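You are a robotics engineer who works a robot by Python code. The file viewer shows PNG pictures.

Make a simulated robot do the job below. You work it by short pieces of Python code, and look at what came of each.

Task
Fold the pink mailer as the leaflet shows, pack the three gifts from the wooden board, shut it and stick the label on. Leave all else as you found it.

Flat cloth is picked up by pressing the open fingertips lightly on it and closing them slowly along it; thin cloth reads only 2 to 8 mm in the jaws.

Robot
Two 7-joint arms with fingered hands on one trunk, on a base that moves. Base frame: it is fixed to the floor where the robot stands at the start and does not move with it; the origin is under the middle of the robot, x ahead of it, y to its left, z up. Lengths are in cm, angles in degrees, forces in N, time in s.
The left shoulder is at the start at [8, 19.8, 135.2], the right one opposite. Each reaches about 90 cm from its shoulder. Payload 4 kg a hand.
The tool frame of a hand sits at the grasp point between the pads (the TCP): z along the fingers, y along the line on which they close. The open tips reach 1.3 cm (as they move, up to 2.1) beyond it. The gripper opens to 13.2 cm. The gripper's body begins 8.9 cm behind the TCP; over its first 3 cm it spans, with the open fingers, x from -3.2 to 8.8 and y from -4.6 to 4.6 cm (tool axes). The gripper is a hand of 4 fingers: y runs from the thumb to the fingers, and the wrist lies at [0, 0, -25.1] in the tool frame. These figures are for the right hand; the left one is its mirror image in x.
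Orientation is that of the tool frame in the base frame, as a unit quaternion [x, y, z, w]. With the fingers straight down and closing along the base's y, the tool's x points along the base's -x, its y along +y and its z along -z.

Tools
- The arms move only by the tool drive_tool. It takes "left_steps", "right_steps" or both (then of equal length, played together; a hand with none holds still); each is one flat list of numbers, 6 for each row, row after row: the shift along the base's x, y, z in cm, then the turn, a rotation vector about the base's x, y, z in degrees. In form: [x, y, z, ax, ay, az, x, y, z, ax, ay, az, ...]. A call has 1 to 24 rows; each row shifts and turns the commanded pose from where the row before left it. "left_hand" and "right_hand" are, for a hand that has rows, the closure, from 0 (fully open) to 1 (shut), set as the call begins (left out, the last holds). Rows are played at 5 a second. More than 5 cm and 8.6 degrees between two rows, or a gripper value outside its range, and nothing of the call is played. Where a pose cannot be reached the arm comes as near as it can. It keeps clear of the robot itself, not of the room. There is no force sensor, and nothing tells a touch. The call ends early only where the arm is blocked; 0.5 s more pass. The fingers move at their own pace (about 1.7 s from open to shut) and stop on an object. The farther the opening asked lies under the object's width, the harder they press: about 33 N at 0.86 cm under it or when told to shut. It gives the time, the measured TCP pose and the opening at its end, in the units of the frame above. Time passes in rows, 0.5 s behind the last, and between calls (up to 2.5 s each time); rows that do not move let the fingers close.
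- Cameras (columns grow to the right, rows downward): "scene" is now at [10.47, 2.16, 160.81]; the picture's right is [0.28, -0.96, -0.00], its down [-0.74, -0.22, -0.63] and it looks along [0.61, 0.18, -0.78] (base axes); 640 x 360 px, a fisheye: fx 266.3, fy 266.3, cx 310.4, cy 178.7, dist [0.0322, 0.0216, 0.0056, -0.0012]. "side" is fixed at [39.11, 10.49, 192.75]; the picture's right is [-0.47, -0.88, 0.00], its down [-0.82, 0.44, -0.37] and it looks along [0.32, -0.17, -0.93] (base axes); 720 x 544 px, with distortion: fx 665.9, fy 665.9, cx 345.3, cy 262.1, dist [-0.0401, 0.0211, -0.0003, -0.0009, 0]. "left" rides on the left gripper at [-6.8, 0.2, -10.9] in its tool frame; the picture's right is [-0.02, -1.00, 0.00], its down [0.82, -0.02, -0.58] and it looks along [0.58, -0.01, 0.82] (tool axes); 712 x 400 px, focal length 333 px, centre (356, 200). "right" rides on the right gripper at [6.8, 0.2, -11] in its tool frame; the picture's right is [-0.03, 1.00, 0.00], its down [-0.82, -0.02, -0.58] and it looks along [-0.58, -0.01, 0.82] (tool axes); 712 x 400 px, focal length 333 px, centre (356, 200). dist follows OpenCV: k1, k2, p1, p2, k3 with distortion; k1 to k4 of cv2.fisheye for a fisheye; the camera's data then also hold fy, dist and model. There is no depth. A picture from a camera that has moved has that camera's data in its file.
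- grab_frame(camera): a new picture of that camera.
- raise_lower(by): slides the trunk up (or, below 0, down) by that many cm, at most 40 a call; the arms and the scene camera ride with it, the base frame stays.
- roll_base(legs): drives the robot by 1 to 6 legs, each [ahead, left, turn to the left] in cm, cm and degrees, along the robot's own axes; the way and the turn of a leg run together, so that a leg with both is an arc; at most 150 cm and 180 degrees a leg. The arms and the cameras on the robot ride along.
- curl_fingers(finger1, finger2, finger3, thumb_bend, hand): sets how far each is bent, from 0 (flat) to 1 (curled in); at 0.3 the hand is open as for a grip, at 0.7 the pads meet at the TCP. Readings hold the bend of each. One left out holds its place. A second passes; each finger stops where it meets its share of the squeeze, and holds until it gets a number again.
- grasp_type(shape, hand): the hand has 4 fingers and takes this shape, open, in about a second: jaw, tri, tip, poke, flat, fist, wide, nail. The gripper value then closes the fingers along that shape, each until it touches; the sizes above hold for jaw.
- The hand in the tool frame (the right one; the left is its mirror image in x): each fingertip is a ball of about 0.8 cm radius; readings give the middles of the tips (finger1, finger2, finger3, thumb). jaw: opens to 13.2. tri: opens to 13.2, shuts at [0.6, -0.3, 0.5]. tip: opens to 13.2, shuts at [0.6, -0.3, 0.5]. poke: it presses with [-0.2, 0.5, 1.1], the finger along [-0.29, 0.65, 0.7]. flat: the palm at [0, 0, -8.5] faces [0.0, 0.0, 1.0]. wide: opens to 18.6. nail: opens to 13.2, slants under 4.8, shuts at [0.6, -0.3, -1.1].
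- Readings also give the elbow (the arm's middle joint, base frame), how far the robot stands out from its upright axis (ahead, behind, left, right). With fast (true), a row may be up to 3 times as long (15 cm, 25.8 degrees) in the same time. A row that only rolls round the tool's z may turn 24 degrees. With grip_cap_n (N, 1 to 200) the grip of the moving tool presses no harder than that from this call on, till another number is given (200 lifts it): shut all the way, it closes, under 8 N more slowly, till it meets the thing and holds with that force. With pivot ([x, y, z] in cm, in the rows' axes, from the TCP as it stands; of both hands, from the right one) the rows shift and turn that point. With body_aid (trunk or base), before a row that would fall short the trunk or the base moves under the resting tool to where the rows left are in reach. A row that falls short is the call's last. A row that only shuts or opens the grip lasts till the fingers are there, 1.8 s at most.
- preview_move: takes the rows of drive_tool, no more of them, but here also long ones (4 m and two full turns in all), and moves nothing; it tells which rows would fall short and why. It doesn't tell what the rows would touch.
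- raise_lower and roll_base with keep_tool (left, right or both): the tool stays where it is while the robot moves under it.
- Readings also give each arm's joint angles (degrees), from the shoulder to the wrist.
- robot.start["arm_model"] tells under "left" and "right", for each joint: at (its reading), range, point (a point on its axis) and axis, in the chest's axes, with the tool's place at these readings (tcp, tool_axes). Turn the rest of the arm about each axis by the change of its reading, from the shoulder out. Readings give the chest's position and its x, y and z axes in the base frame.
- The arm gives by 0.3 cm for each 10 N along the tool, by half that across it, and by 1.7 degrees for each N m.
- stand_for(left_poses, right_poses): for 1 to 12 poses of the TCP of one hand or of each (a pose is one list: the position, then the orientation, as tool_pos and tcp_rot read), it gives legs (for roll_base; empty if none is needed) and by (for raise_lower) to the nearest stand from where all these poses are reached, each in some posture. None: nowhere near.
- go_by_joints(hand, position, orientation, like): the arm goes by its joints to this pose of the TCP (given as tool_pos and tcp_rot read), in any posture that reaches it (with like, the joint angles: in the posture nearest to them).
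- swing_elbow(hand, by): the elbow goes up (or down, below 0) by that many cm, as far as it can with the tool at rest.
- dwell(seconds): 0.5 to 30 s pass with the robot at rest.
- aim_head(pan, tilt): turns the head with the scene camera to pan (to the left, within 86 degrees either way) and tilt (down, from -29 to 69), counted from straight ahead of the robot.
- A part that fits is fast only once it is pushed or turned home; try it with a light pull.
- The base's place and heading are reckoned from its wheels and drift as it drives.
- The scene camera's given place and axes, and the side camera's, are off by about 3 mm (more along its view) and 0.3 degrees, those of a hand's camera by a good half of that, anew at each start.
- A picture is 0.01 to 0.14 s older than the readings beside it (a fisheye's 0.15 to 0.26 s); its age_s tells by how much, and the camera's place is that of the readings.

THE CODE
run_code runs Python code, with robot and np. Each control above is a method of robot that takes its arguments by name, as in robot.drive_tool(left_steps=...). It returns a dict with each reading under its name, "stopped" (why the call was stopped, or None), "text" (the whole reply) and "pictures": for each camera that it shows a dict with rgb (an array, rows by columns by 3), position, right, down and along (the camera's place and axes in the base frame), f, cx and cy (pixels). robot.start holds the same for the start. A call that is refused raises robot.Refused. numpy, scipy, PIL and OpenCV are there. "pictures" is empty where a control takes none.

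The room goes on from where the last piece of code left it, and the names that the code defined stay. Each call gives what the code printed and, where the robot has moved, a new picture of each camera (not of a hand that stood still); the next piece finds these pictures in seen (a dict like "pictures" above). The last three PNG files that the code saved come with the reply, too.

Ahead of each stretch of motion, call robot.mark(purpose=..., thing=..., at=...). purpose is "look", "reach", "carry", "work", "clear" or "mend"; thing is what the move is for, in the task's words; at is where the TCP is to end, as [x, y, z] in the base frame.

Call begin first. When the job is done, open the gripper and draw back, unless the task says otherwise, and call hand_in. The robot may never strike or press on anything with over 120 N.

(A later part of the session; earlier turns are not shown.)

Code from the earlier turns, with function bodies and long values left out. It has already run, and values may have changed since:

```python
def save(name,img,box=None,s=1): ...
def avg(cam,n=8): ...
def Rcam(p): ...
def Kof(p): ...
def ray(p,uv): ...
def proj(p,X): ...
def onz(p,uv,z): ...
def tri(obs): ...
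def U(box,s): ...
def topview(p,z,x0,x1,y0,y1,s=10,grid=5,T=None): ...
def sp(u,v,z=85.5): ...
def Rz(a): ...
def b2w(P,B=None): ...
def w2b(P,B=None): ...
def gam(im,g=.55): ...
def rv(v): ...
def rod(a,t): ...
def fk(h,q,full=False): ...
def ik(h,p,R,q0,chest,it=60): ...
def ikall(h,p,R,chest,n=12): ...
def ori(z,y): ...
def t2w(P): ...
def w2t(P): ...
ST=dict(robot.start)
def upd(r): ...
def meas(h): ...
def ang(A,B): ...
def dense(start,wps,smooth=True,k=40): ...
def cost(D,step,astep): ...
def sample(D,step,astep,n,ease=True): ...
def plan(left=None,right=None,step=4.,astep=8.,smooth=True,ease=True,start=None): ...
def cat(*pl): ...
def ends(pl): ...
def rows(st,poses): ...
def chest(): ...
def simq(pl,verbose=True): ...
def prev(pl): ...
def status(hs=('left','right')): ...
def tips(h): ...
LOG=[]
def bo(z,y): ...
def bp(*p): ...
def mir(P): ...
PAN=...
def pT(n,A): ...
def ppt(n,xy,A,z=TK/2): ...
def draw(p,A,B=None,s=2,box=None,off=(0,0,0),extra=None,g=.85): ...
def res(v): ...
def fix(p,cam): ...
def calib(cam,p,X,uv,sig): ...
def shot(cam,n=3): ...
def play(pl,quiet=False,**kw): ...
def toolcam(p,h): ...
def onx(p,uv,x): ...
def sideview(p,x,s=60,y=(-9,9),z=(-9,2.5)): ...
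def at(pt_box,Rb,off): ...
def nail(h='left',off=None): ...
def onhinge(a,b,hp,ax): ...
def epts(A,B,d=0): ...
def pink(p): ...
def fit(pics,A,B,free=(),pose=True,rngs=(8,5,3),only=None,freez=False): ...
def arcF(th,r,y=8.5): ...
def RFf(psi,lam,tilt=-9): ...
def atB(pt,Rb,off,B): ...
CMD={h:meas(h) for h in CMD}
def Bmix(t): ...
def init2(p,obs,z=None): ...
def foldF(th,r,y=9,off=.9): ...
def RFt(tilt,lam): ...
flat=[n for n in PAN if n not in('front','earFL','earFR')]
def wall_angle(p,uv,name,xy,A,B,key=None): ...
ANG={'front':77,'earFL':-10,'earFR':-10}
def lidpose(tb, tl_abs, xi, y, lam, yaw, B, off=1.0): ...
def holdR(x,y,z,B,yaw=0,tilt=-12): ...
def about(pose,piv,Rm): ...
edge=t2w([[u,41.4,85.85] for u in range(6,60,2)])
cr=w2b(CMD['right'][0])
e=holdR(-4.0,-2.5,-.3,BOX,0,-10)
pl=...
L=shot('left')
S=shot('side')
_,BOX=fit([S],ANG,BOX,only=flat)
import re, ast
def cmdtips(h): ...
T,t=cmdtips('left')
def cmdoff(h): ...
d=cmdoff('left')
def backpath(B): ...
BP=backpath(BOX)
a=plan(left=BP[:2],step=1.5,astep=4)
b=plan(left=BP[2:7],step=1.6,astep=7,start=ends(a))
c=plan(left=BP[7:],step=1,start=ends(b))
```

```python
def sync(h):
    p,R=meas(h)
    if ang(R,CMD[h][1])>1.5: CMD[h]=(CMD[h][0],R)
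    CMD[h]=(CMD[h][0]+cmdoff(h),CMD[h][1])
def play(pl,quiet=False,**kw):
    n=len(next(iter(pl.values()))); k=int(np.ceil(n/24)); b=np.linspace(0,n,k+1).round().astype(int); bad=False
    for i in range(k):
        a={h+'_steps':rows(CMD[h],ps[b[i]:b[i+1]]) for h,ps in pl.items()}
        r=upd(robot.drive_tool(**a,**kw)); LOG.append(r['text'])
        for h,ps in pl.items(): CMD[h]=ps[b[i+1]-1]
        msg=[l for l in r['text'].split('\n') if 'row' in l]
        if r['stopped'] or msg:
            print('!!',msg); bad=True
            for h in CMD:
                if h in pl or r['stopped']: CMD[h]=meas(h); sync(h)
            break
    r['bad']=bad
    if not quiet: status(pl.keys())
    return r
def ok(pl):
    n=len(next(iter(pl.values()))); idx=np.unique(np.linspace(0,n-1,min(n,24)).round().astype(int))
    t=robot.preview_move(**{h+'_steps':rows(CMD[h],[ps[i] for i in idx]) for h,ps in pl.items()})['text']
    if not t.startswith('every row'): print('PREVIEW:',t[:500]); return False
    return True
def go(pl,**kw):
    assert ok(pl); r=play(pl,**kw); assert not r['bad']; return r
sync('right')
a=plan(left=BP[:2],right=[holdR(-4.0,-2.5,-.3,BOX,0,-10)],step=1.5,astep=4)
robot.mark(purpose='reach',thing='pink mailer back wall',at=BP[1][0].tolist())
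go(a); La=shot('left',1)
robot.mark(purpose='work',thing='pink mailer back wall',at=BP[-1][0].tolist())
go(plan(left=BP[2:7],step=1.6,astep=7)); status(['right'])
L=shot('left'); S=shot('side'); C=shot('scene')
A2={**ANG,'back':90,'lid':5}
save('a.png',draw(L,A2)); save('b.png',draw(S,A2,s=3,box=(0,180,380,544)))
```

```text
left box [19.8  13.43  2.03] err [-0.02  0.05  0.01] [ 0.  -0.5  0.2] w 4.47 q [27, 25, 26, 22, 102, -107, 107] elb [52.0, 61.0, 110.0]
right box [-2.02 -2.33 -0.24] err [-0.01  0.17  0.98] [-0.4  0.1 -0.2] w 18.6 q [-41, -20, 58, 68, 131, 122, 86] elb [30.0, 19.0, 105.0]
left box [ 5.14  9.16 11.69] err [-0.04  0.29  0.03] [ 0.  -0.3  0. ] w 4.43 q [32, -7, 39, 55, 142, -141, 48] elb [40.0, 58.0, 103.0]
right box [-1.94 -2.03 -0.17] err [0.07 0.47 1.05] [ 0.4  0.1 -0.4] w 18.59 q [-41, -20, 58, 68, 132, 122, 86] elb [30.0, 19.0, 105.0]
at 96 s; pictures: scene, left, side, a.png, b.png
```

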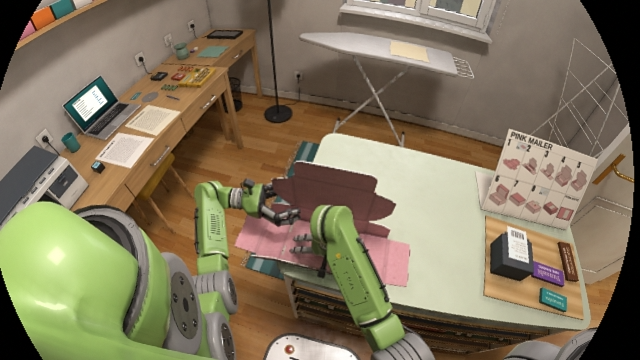

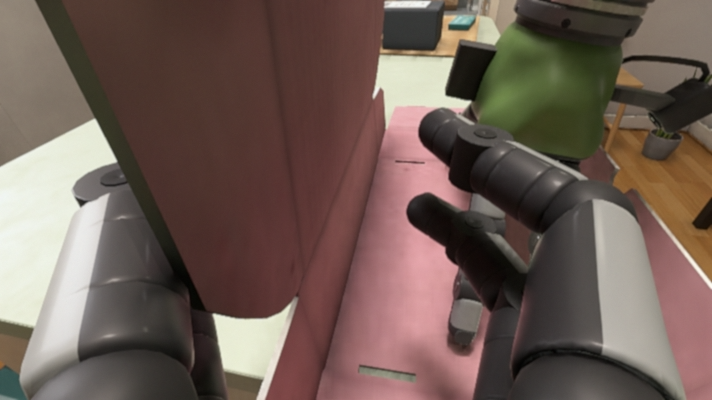

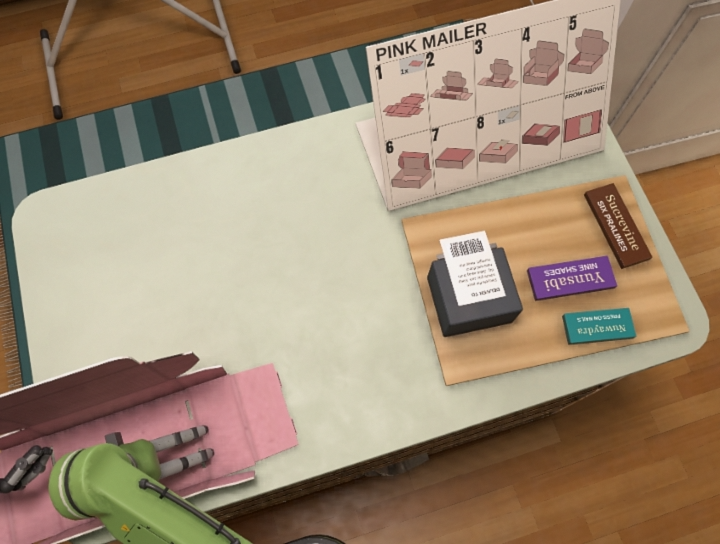

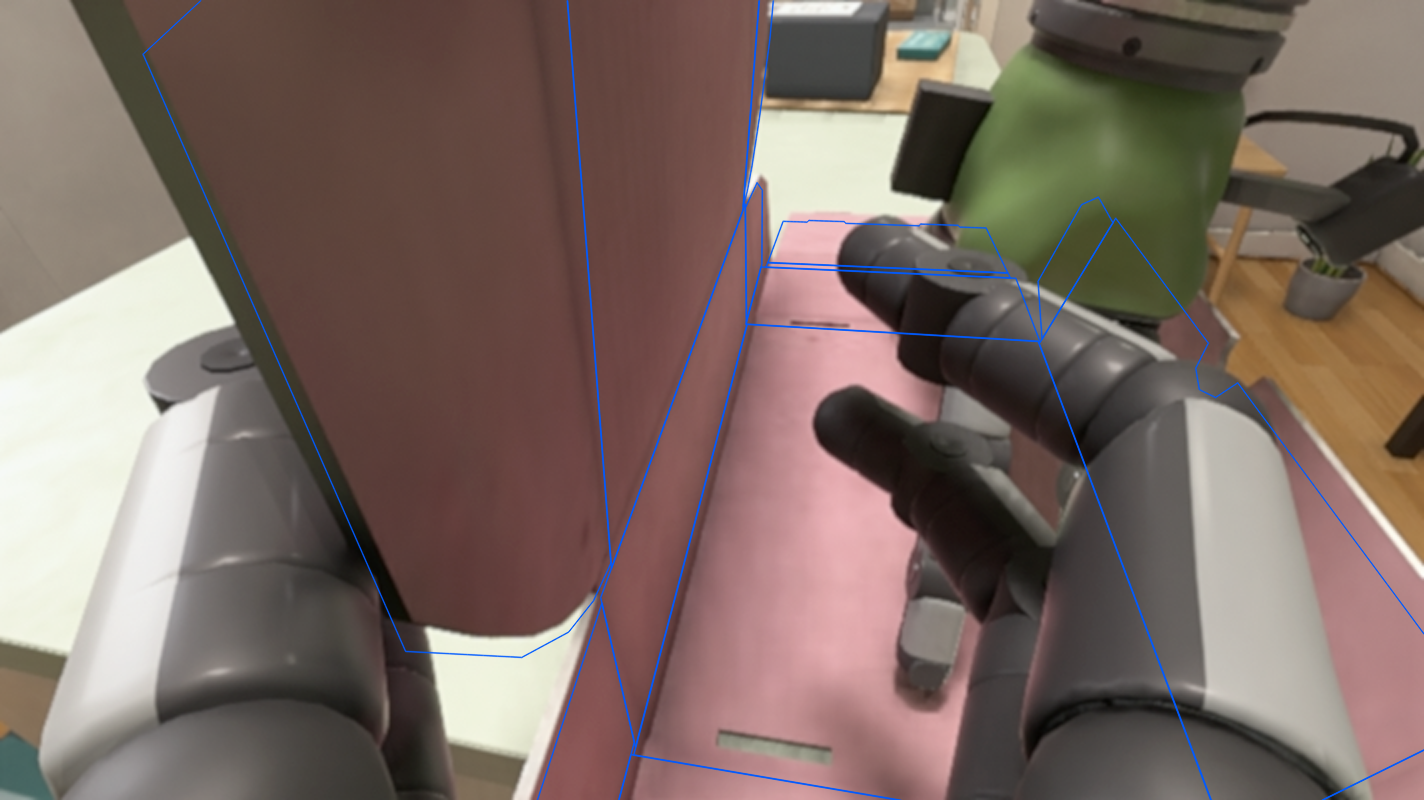

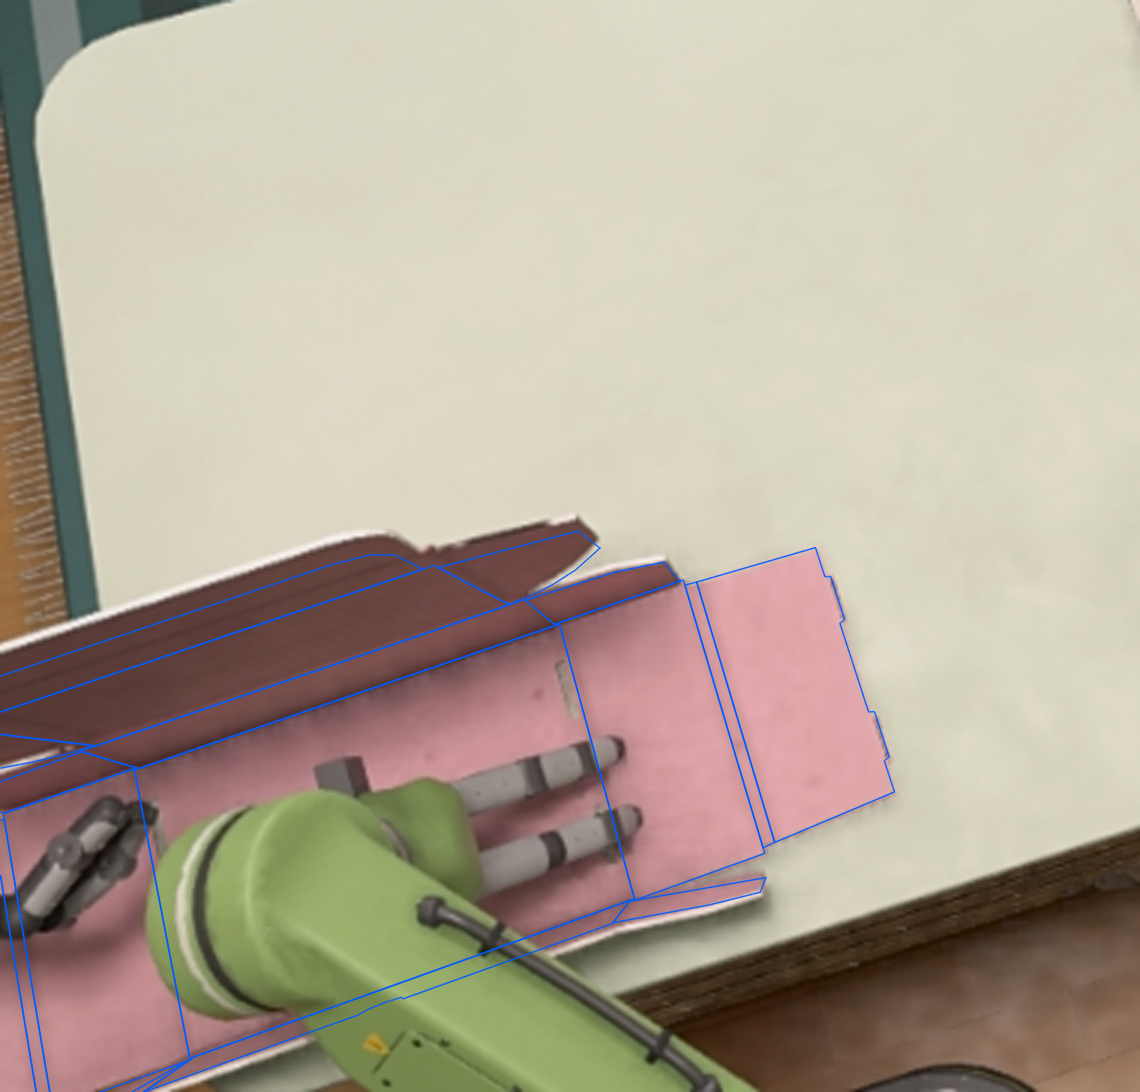

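```python
wp=[lidpose(108,95,2.7,9.1,80,-6,BOX),lidpose(124,96,2.4,9.2,80,-8,BOX),lidpose(138,96,2.1,9.2,80,-8,BOX)]
go(plan(left=wp,step=1.0)); status(['right']); print(ST['left_fingertips'])
L=shot('left',2); S=shot('side',2)
side_flat=['sideR','spineR','innerR']
_,Bn=fit([S],ANG,BOX,only=side_flat)
A2={**ANG,'back':135,'lid':-39}
save('a.png',draw(L,A2,Bn)); save('b.png',draw(S,A2,Bn,s=3,box=(0,280,380,544)))
```

```text
left box [-0.15  9.09  8.63] err [-0.08  0.18  0.29] [-0.2 -1.1 -0. ] w 4.66 q [36, -17, 42, 62, 142, -148, 46] elb [35.0, 57.0, 102.0]
right box [-1.97 -2.02 -0.09] err [0.04 0.48 1.13] [ 0.3  0.1 -0.2] w 18.54 q [-41, -20, 58, 68, 132, 122, 86] elb [30.0, 19.0, 105.0]
[[-1.76, 3.11, 0.44], [1.81, 3.5, 0.54], [1.79, -2.99, 0.48], [-1.8, -2.97, 0.5]]
fit n [42] med 0.14 dpose [ 0.07 -0.08  0.  ] -0.37 {}
at 98 s; pictures: scene, left, side, a.png, b.png
```

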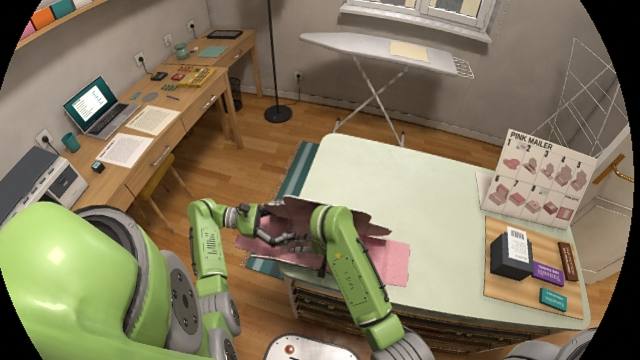

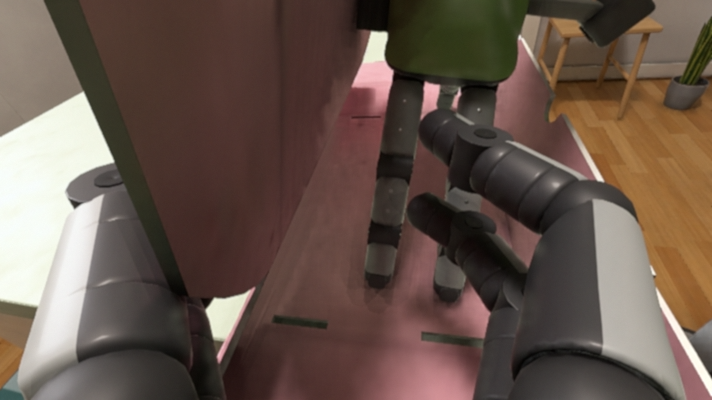

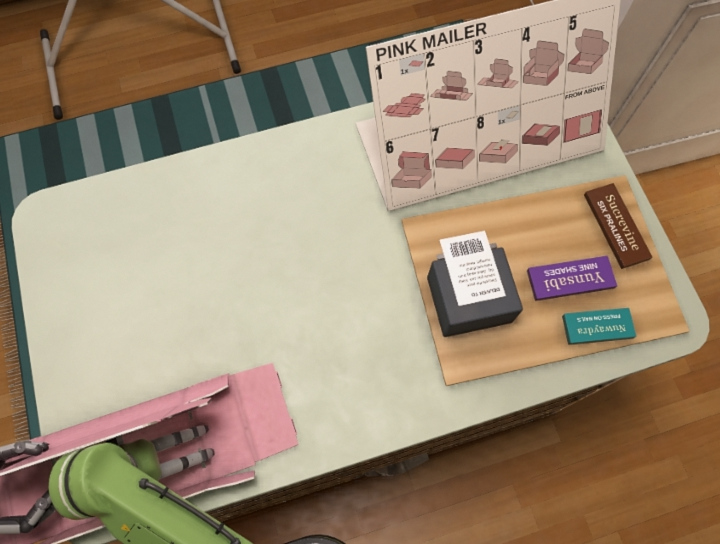

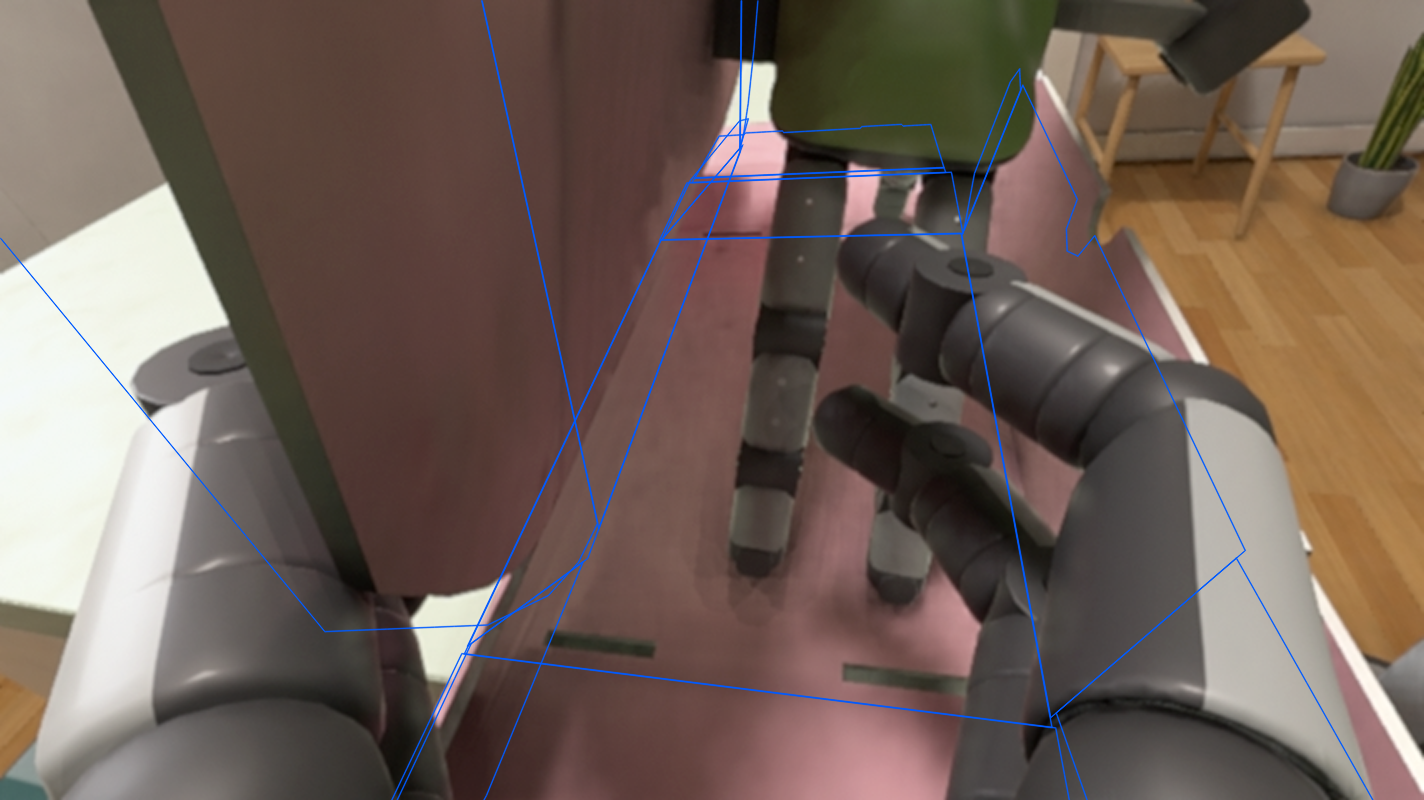

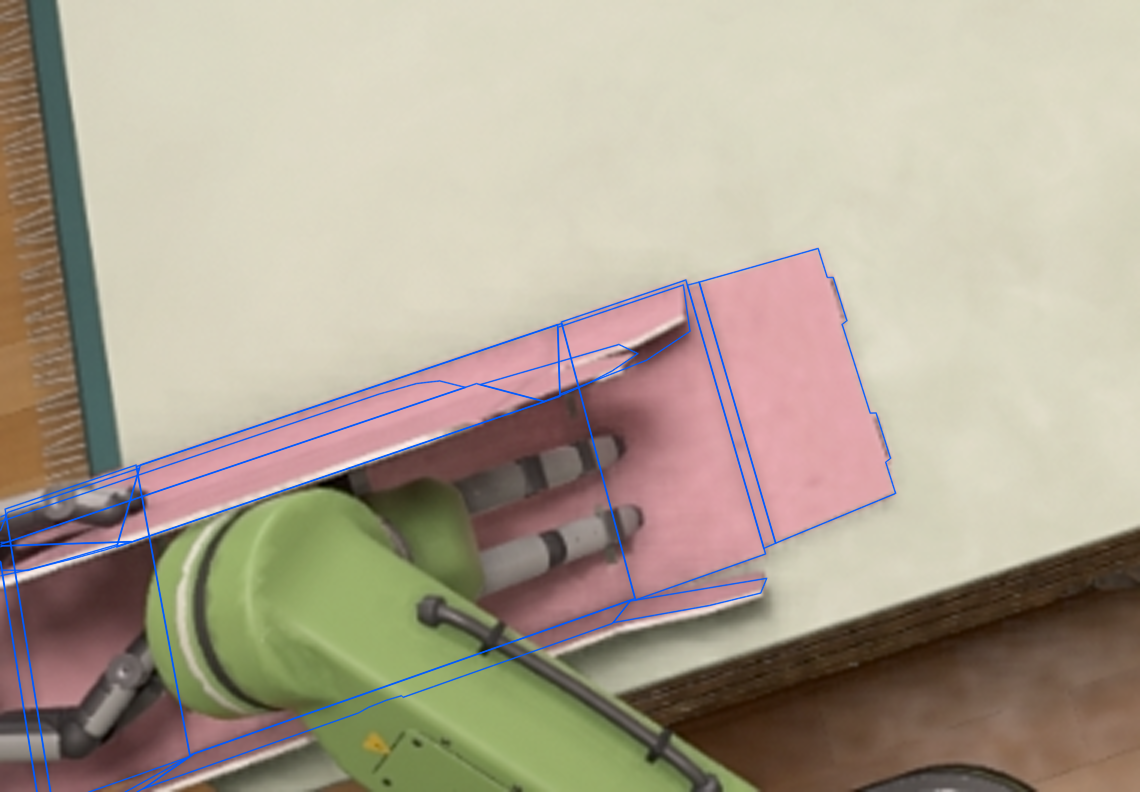

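```python
BOX=Bn
go(plan(left=[lidpose(145,97,2.0,9.2,80,-8,BOX)],step=.5)); print(ST['left_fingertips'])
Sa=shot('side',1)
wp=[lidpose(125,94,2.4,9.2,80,-8,BOX),lidpose(100,84,2.8,9.2,80,-8,BOX),lidpose(78,69,3,9.4,82,-9,BOX),lidpose(64,57,2.6,11,84,-10,BOX,1.6),lidpose(63,58,1.2,15.5,86,-12,BOX,2.2)]
robot.mark(purpose='clear',thing='pink mailer back wall',at=wp[-1][0].tolist())
go(plan(left=wp,step=1.8,astep=6))
L=shot('left',3); S=shot('side',3); C=shot('scene',3)
_,BOX=fit([S],ANG,BOX,only=side_flat)
A2={**ANG,'back':68,'lid':-10}
save('a.png',draw(L,A2)); save('b.png',draw(S,A2,s=3,box=(0,240,380,544)))
```

```text
left box [-0.6   9.21  7.8 ] err [0.05 0.29 0.26] [-0.1 -1.  -0. ] w 4.5 q [36, -17, 41, 62, 142, -148, 44] elb [35.0, 56.0, 103.0]
[[-1.83, 2.98, 0.45], [1.76, 3.02, 0.5], [1.79, -2.99, 0.48], [-1.8, -2.97, 0.5]]
left box [11.36 15.61  9.39] err [-0.14  0.21  0.13] [-0.5 -0.1  0.3] w 4.51 q [31, 35, 22, 17, 136, -158, 75] elb [54.0, 64.0, 112.0]
fit n [34] med 0.12 dpose [-0.02 -0.   -0.  ] 0.09 {}
at 102 s; pictures: scene, left, side, a.png, b.png
```

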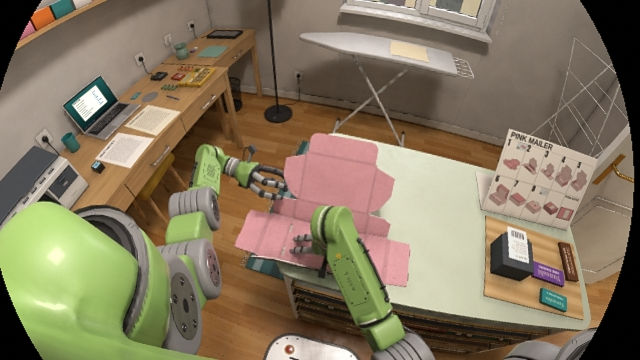

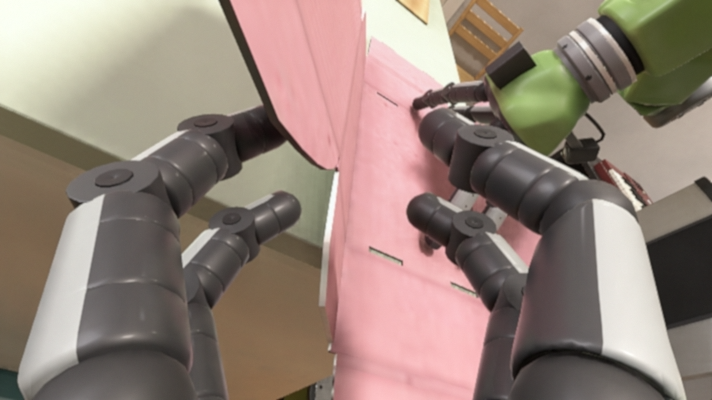

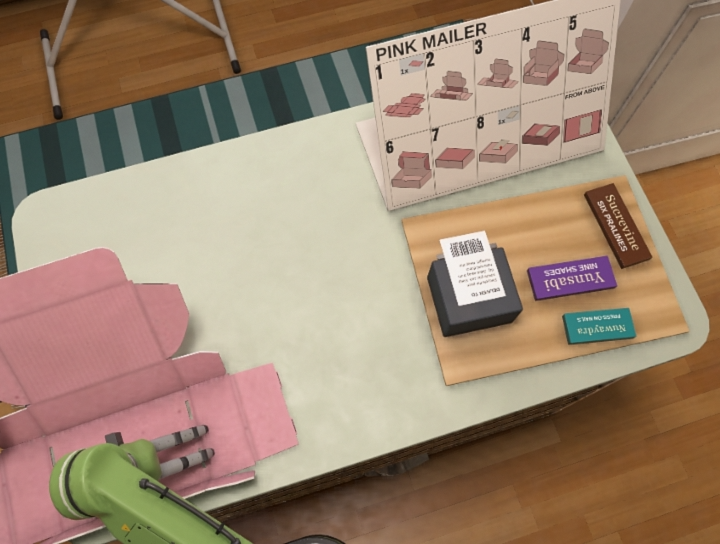

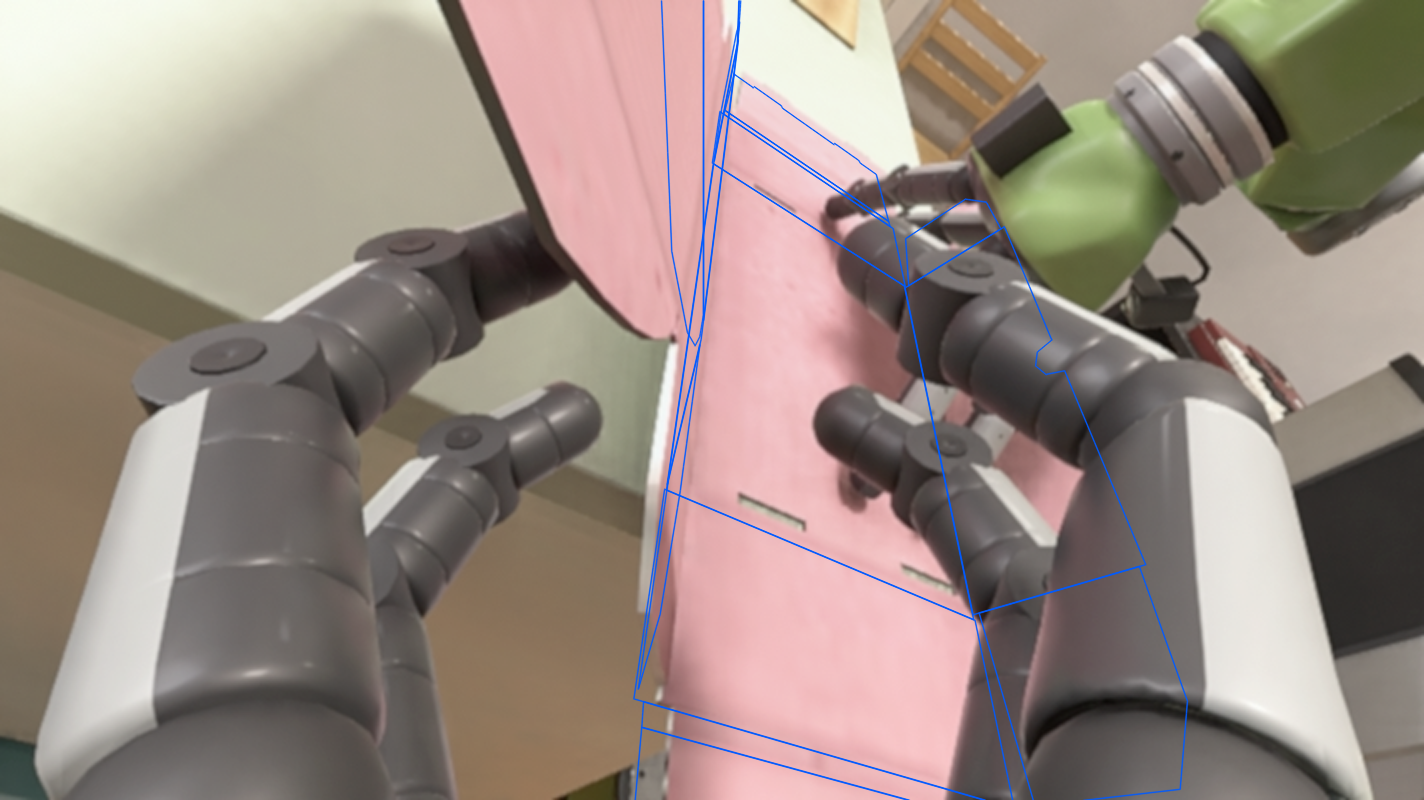

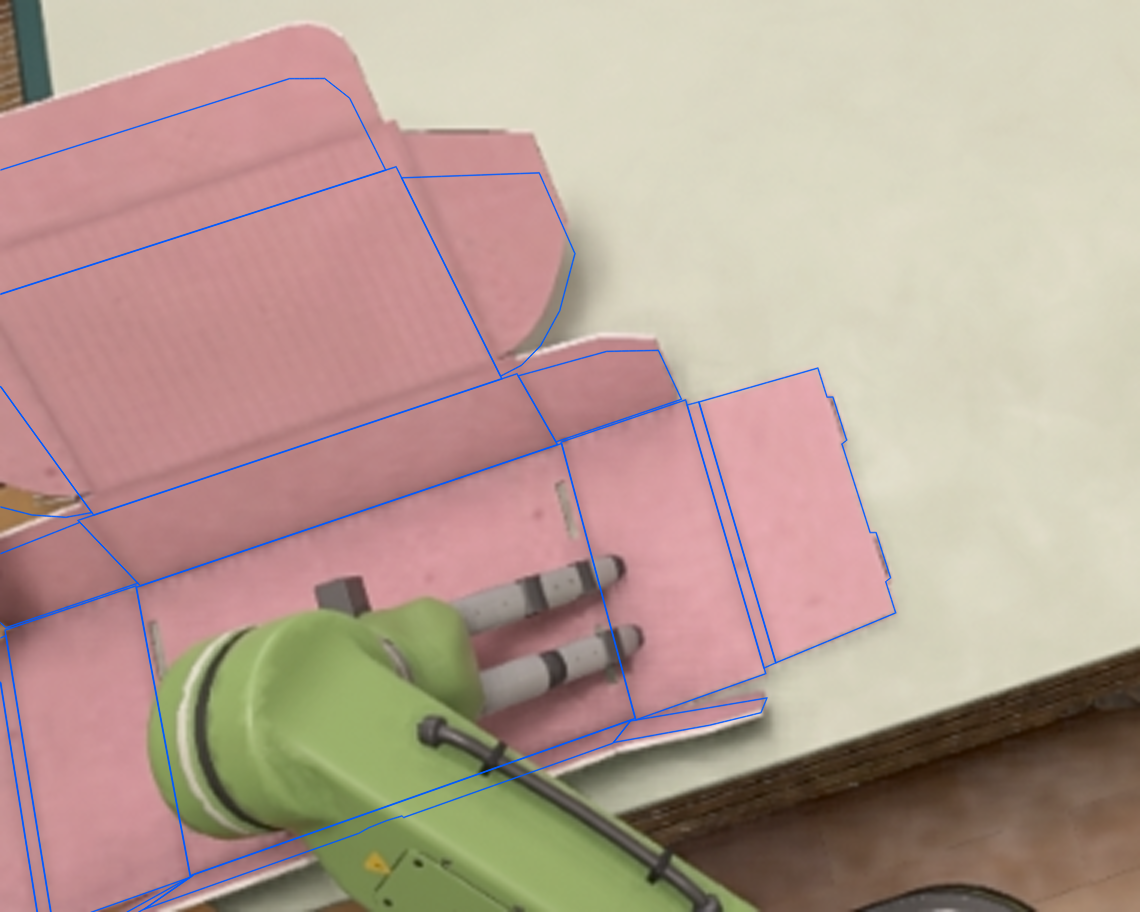

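```python
save('a.png',draw(Sa,{**ANG,'back':135,'lid':-32},s=5,box=(100,350,330,500)))
A2,_=fit([S,C],{**ANG,'back':61,'lid':-10,'earBR':-5},BOX,free=['back','lid','tuck','earBR','front','earFR'],pose=False,rngs=(8,5,3))
save('b.png',draw(S,A2,s=3,box=(0,240,380,544))); save('c.png',draw(C,A2,s=6,box=(220,120,430,310)))
```

```text
fit n [121, 67] med 0.3 dpose [-0.  0.  0.] 0.0 {'back': np.float64(59.5), 'lid': np.float64(-14.2), 'tuck': np.float64(6.0), 'earBR': np.float64(-0.4), 'front': np.float64(75.2), 'earFR': np.float64(-7.2)}
at 102 s; pictures: a.png, b.png, c.png
```

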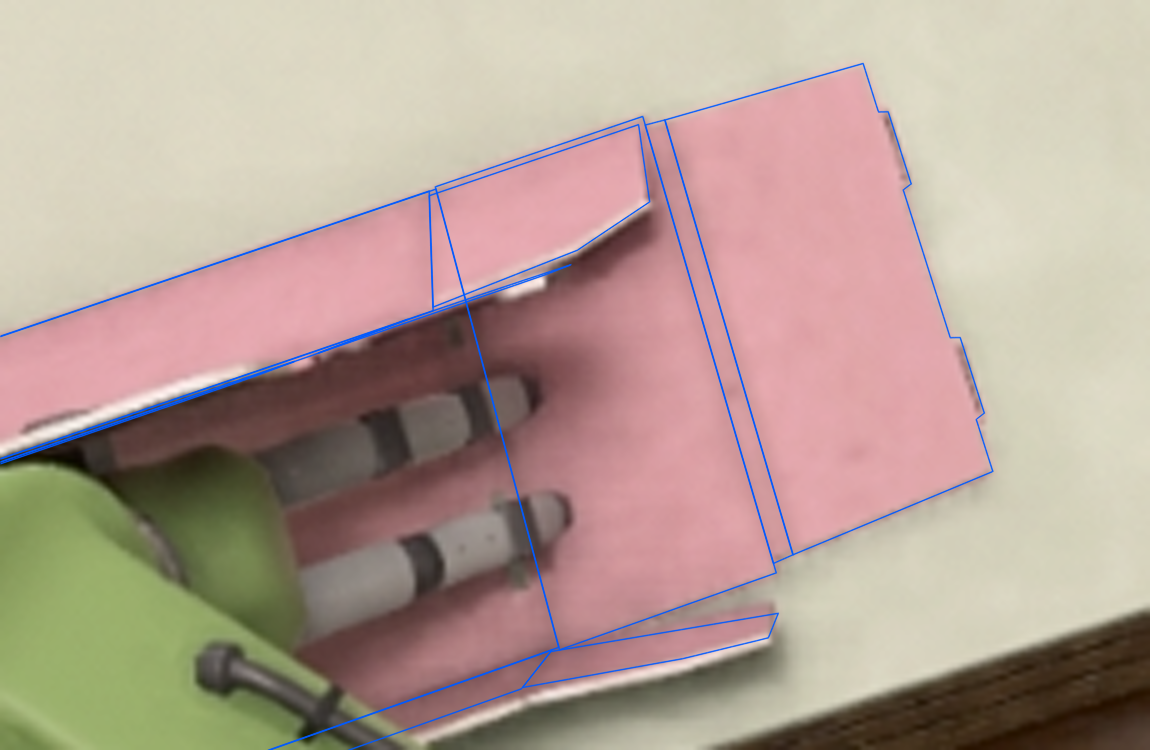

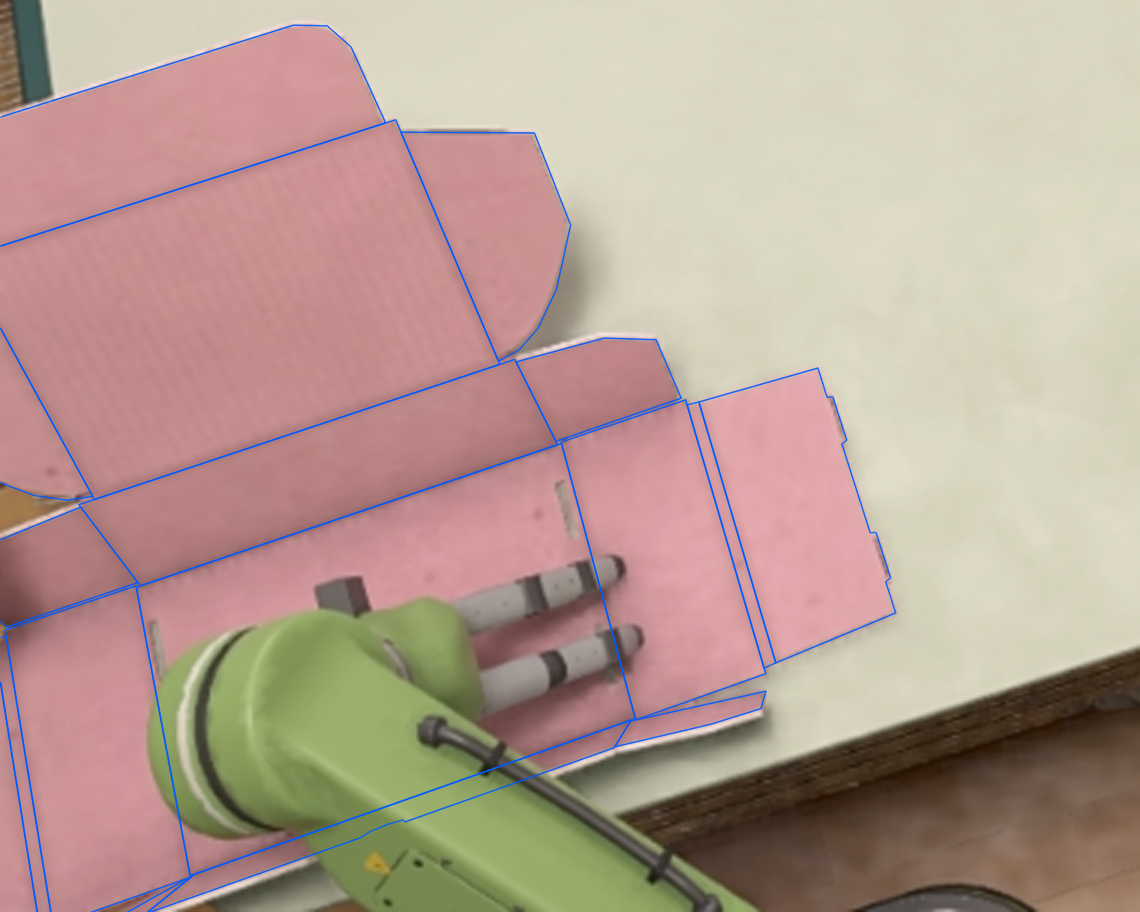

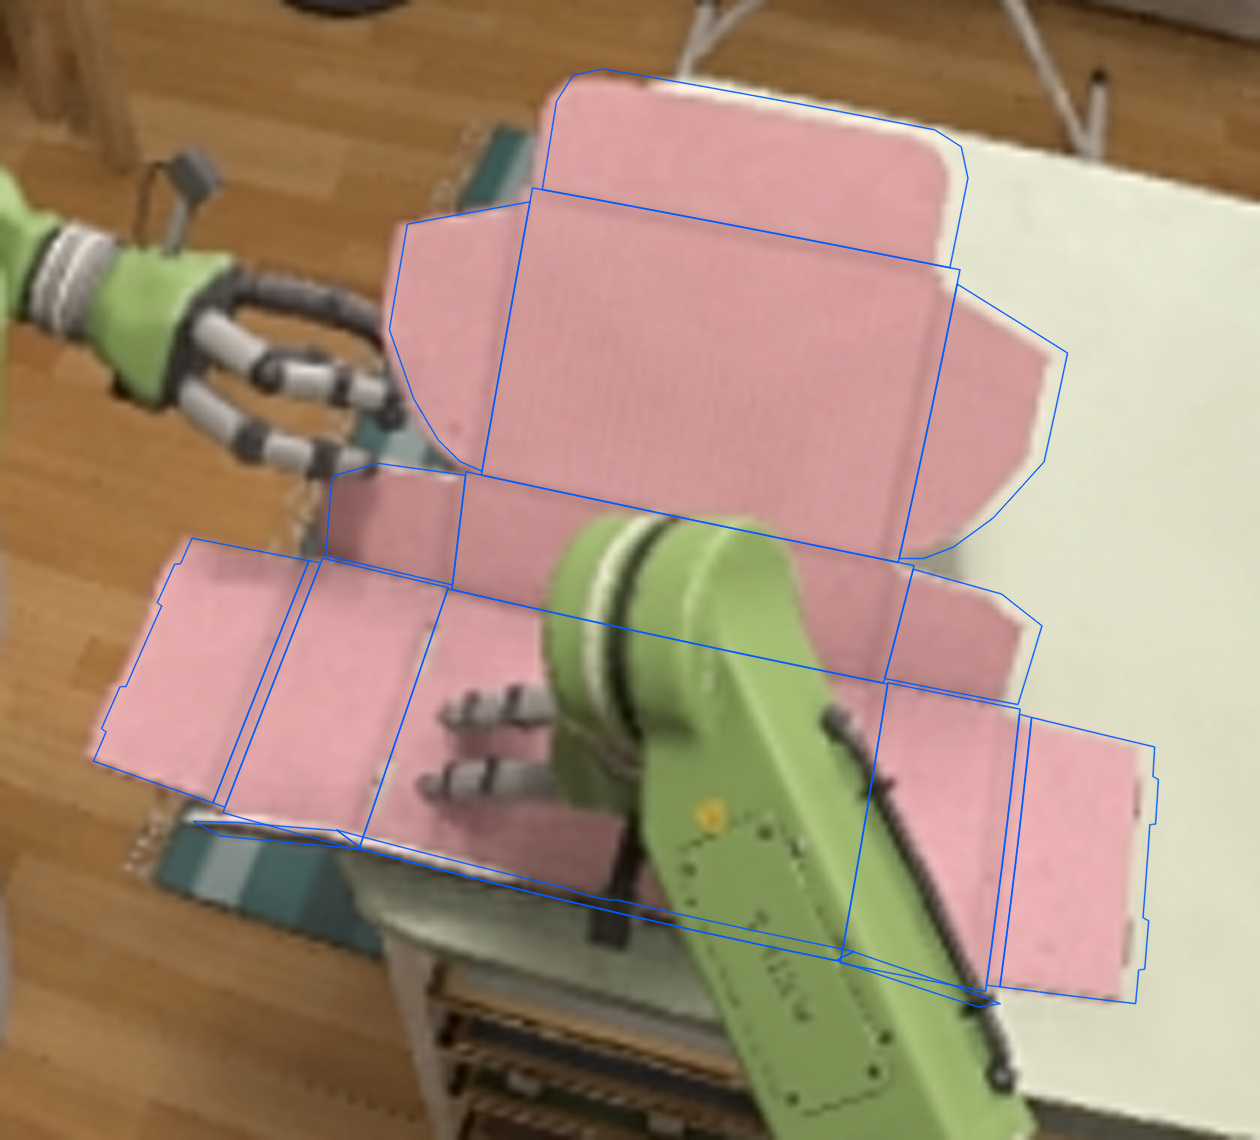

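```python
ANG={'front':75,'earFL':-8,'earFR':-7,'back':58,'lid':-15,'tuck':3}
def earpose(wall,s,th,phi,hand,B,e=4.5,r=3.6,pitch=15,yaw=0,half=3.05,off=.95):
    # wall: +1 back, -1 front ; s: +1 left, -1 right
    t,f=np.radians([th,phi]); er=np.array([wall*np.cos(t),0,np.sin(t)]); en=np.array([-wall*np.sin(t),0,np.cos(t)]); ey=np.array([0,s,0.])
    M=np.array([wall*7.52,0,.1])+r*er+(11.4+e*np.cos(f)+off*np.sin(f))*ey+(e*np.sin(f)-off*np.cos(f))*en
    p_,y_=np.radians([pitch,yaw]); z=-(np.cos(p_)*(np.cos(y_)*ey+np.sin(y_)*en)+np.sin(p_)*er)
    R=ori(z,-wall*en)   # tool y points away from the robot
    return atB(M,R,[0,wall*half,.5],B)
eb=lambda f,**k: earpose(1,1,58,f,'left',BOX,yaw=15,**k)
cr=w2b(CMD['right'][0]); e=holdR(-2.2,-8,.15,BOX,0,-4)
robot.mark(purpose='reach',thing='pink mailer ears',at=eb(-9)[0].tolist())
a=plan(left=[eb(-12,r=6,e=4.9),eb(-9)],right=[(bp(cr[0],cr[1]-.2,1.0),None),holdR(-2.2,-7.8,2,BOX,0,-4),e],step=1.6,astep=4)
b=plan(left=[eb(f) for f in range(5,136,13)],step=1.3,start=ends(a)); simq(a); prev(a); simq({'left':a['left']+b['left']}); prev({'left':a['left']+b['left']})
```

```text
left n 8 ikerr 0.02 end [  34.   14.   30.   38.  123. -146.   70.] min [  31.   14.   22.   19.  123. -156.   70.] max [  34.   33.   31.   38.  134. -146.   74.]
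right n 8 ikerr 0.02 end [-30. -20.  60.  65. 134. 126.  73.] min [-40. -22.  57.  65. 131. 121.  72.] max [-30. -20.  63.  69. 134. 129.  85.]
every row is in reach
left fingertips at the last pose, as now bent (base frame): [[76.3, 49.3, 89.6], [74.5, 50.5, 86.7], [69.2, 49.9, 89.4], [70.9, 48.7, 92.3]]
right fingertips at the last pose, as now bent (base frame): [[60.5, 38.4, 86.0], [64.1, 37.9, 86.2], [61.1, 17.7, 86.3], [57.5, 18.3, 86.2]]
left n 18 ikerr 0.02 end [  29.  -10.   47.   54.  126. -145.   80.] min [  29.  -11.   22.   19.  123. -156.   70.] max [  35.   33.   50.   54.  134. -145.   84.]
every row is in reach
left fingertips at the last pose, as now bent (base frame): [[70.7, 43.3, 92.5], [68.9, 44.5, 89.6], [63.6, 43.8, 92.3], [65.3, 42.6, 95.3]]
at 102 s; pictures: scene, side
```

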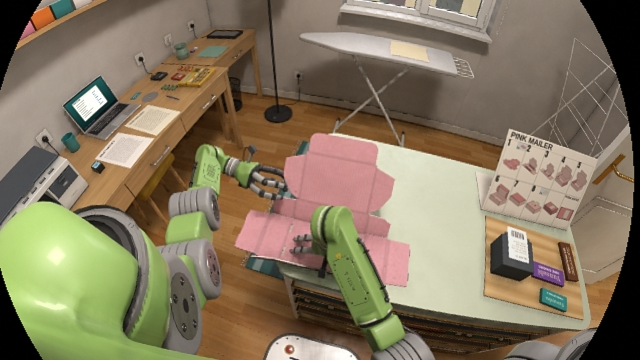

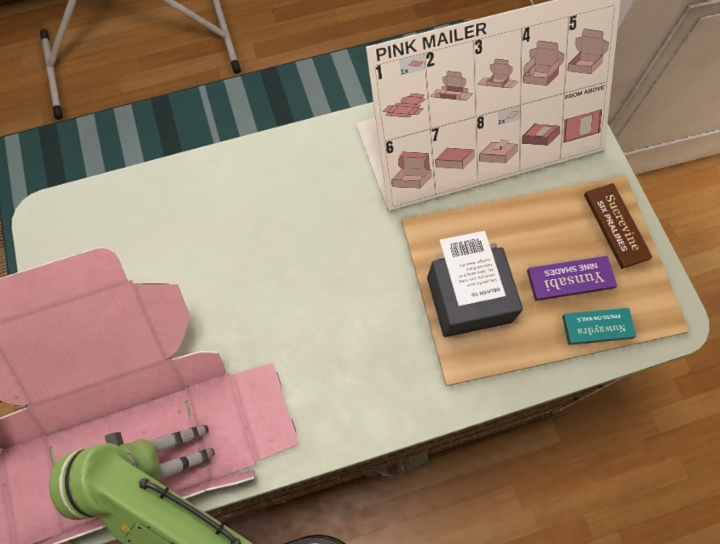

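```python
import inspect
print(BOX, ANG)
print(status())
ps=shot('side',3); pc=shot('scene',3); pl=shot('left',3)
save('a.png',ps['rgb']); save('b.png',pc['rgb']); save('c.png',pl['rgb'])
```

```text
(array([62.38859919, 35.92763372, 85.85018047]), np.float64(-0.1458304417222788)) {'front': 75, 'earFL': -8, 'earFR': -7, 'back': 58, 'lid': -15, 'tuck': 3}
left box [11.41 15.6   9.39] err [-0.14  0.21  0.13] [-0.5 -0.1  0.3] w 4.51 q [31, 35, 22, 17, 136, -158, 75] elb [54.0, 64.0, 112.0]
right box [-2.03 -1.95 -0.08] err [0.03 0.48 1.14] [ 0.3  0.3 -0.1] w 18.58 q [-41, -20, 58, 68, 132, 122, 85] elb [30.0, 19.0, 105.0]
None
at 102 s; pictures: a.png, b.png, c.png
```

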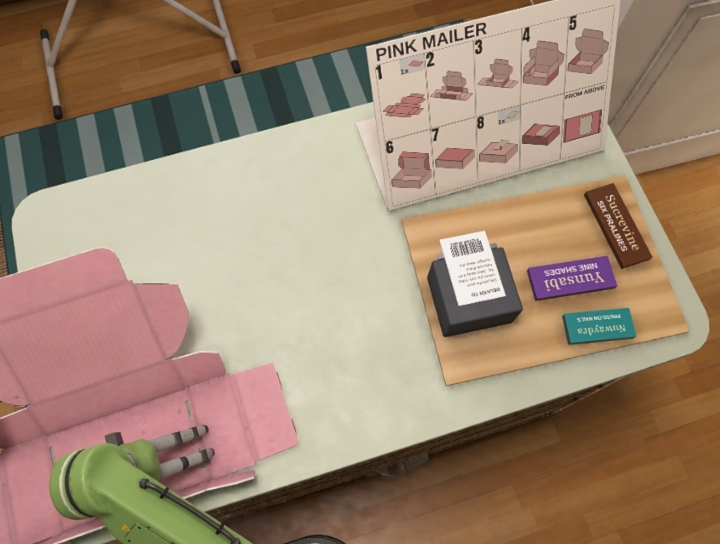

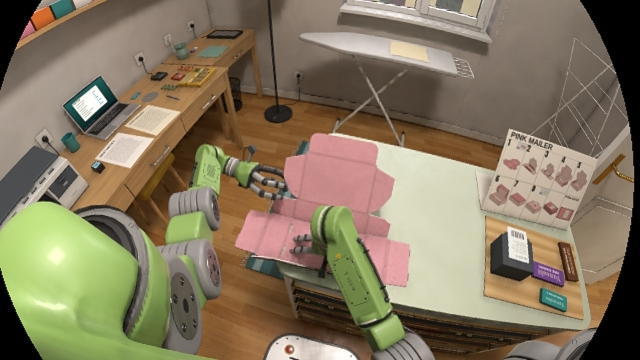

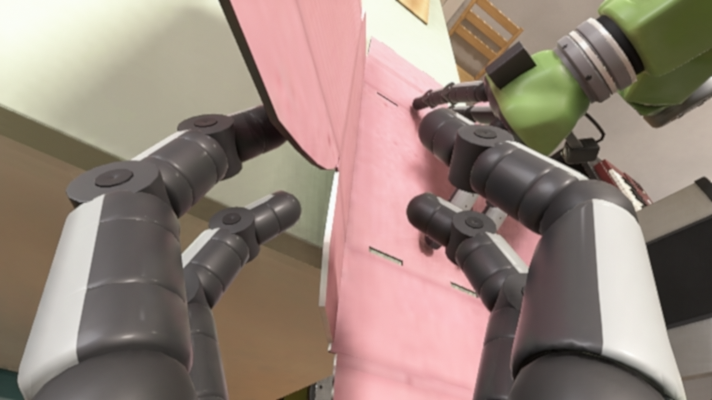

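```python
for nm,P in (('a',a),('b',b)):
    for h in P:
        print(nm,h,len(P[h]))
        print(np.array([w2b(p) for p,R in P[h]]).round(1).tolist())
print({k:v for k,v in PAN.items()})
print(ST.keys())
save('a.png',draw(pl,ANG,BOX,2)); save('b.png',draw(pc,ANG,BOX,4,(200,110,440,310)))
```

```text
a left 8
[[11.4, 15.5, 8.8], [11.0, 15.6, 8.0], [10.6, 15.7, 7.2], [10.2, 15.8, 6.5], [9.7, 15.7, 5.7], [9.1, 15.6, 4.9], [8.5, 15.5, 4.2], [8.2, 15.4, 3.9]]
a right 8
[[-2.1, -2.4, -0.5], [-2.1, -2.6, 0.8], [-1.7, -3.7, 1.0], [-1.2, -5.0, 1.0], [-0.8, -6.3, 1.0], [-0.4, -7.7, 0.9], [-0.3, -8.0, -0.3], [-0.3, -8.0, -1.0]]
b left 10
[[7.7, 15.6, 4.2], [6.6, 15.7, 4.9], [5.5, 15.5, 5.5], [4.5, 14.9, 6.1], [3.7, 14.0, 6.6], [3.2, 12.9, 7.0], [2.9, 11.7, 7.1], [2.9, 10.4, 7.1], [3.2, 9.2, 6.9], [3.5, 8.6, 6.8]]
{'floor': (None, None, None, [(-7.52, -11.62), (7.52, -11.62), (7.52, 11.62), (-7.52, 11.62)]), 'front': ('floor', (-7.52, 0), (0, 1), [(-7.52, 11.4), (-14.42, 11.4), (-14.42, 1.1), (-13.6, 0.8), (-13.3, 0), (-13.6, -0.8), (-14.42, -1.1), (-14.42, -11.4), (-7.52, -11.4)]), 'back': ('floor', (7.52, 0), (0, -1), [(7.52, 11.4), (14.4, 11.4), (14.4, -11.4), (7.52, -11.4)]), 'lid': ('back', (14.4, 0), (0, -1), [(14.4, 10.6), (29, 10.6), (29, -10.6), (14.4, -10.6)]), 'tuck': ('lid', (29, 0), (0, -1), [(29, 10.1), (33.4, 10.1), (34.8, 9.5), (35.35, 8.1), (35.35, -8.1), (34.8, -9.5), (33.4, -10.1), (29, -10.1)]), 'earFL': ('front', (0, 11.4), (1, 0), [(-7.8, 11.4), (-7.8, 18.42), (-12.6, 18.42), (-13.85, 16.0), (-14.2, 11.4)]), 'earBL': ('back', (0, 11.4), (1, 0), [(7.8, 11.4), (7.8, 18.42), (12.5, 18.42), (13.8, 16.0), (14.2, 11.4)]), 'sideL': ('floor', (0, 11.62), (1, 0), [(-7.6, 11.62), (7.6, 11.62), (7.6, 18.6), (-7.6, 18.6)]), 'spineL': ('sideL', (0, 18.6), (1, 0), [(-7.3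, 18.6), (7.3, 18.6), (7.25, 19.25), (-7.25, 19.25)]), 'innerL': ('spineL', (0, 19.25), (1, 0), [(-7.25, 19.25), (7.25, 19.25), (6.9, 25.9), (5.2, 25.9), (5.1, 26.2), (2.6, 26.2), (2.5, 25.9), (-2.5, 25.9), (-2.6, 26.2), (-5.1, 26.2), (-5.2, 25.9), (-6.9, 25.9)]), 'flapL': ('lid', (0, 10.6), (1, 0), [(14.6, 10.6), (14.85, 11.8), (15.7, 13.1), (17.5, 14.7), (20.7, 16.55), (26.1, 16.55), (28.3, 10.6)]), 'earFR': ('front', (0, -11.4), (-1, 0), [(-7.8, -11.4), (-7.8, -18.42), (-12.6, -18.42), (-13.85, -16.0), (-14.2, -11.4)]), 'earBR': ('back', (0, -11.4), (-1, 0), [(7.8, -11.4), (7.8, -18.42), (12.5, -18.42), (13.8, -16.0), (14.2, -11.4)]), 'sideR': ('floor', (0, -11.62), (-1, 0), [(-7.6, -11.62), (7.6, -11.62), (7.6, -18.6), (-7.6, -18.6)]), 'spineR': ('sideR', (0, -18.6), (-1, 0), [(-7.3, -18.6), (7.3, -18.6), (7.25, -19.25), (-7.25, -19.25)]), 'innerR': ('spineR', (0, -19.25), (-1, 0), [(-7.25, -19.25), (7.25, -19.25), (6.9, -25.9), (5.2, -25.9), (5.1, -26.2), (2.6, -26.2), (2.5, -25.9), (-2.5, -25.9), (-2.6, -26.2), (-5.1, -26.2), (-5.2, -25.9), (-6.9, -25.9)]), 'flapR': ('lid', (0, -10.6), (-1, 0), [(14.6, -10.6), (14.85, -11.8), (15.7, -13.1), (17.5, -14.7), (20.7, -16.55), (26.1, -16.55), (28.3, -10.6)])}
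dict_keys(['stopped', 'text', 'clock', 'left_tool_pos', 'left_tcp_rot', 'left_width', 'left_shape', 'left_bend', 'left_fingertips', 'left_joint angles', 'left_elbow', 'right_tool_pos', 'right_tcp_rot', 'right_width', 'right_shape', 'right_bend', 'right_fingertips', 'right_joint angles', 'right_elbow', 'trunk travel left (down, up)', 'robot x, y, heading', 'stands out', 'chest position', 'chest axes', 'head pan, tilt', 'pictures', 'arm_model', "left joints allow a turn about the tool's z of", "right joints allow a turn about the tool's z of", 'stopped in row 6 (right hand)', 'stopped in row 2 (left hand)', 'left hand out of reach, approached as far as the arm can'])
at 102 s; pictures: a.png, b.png
```

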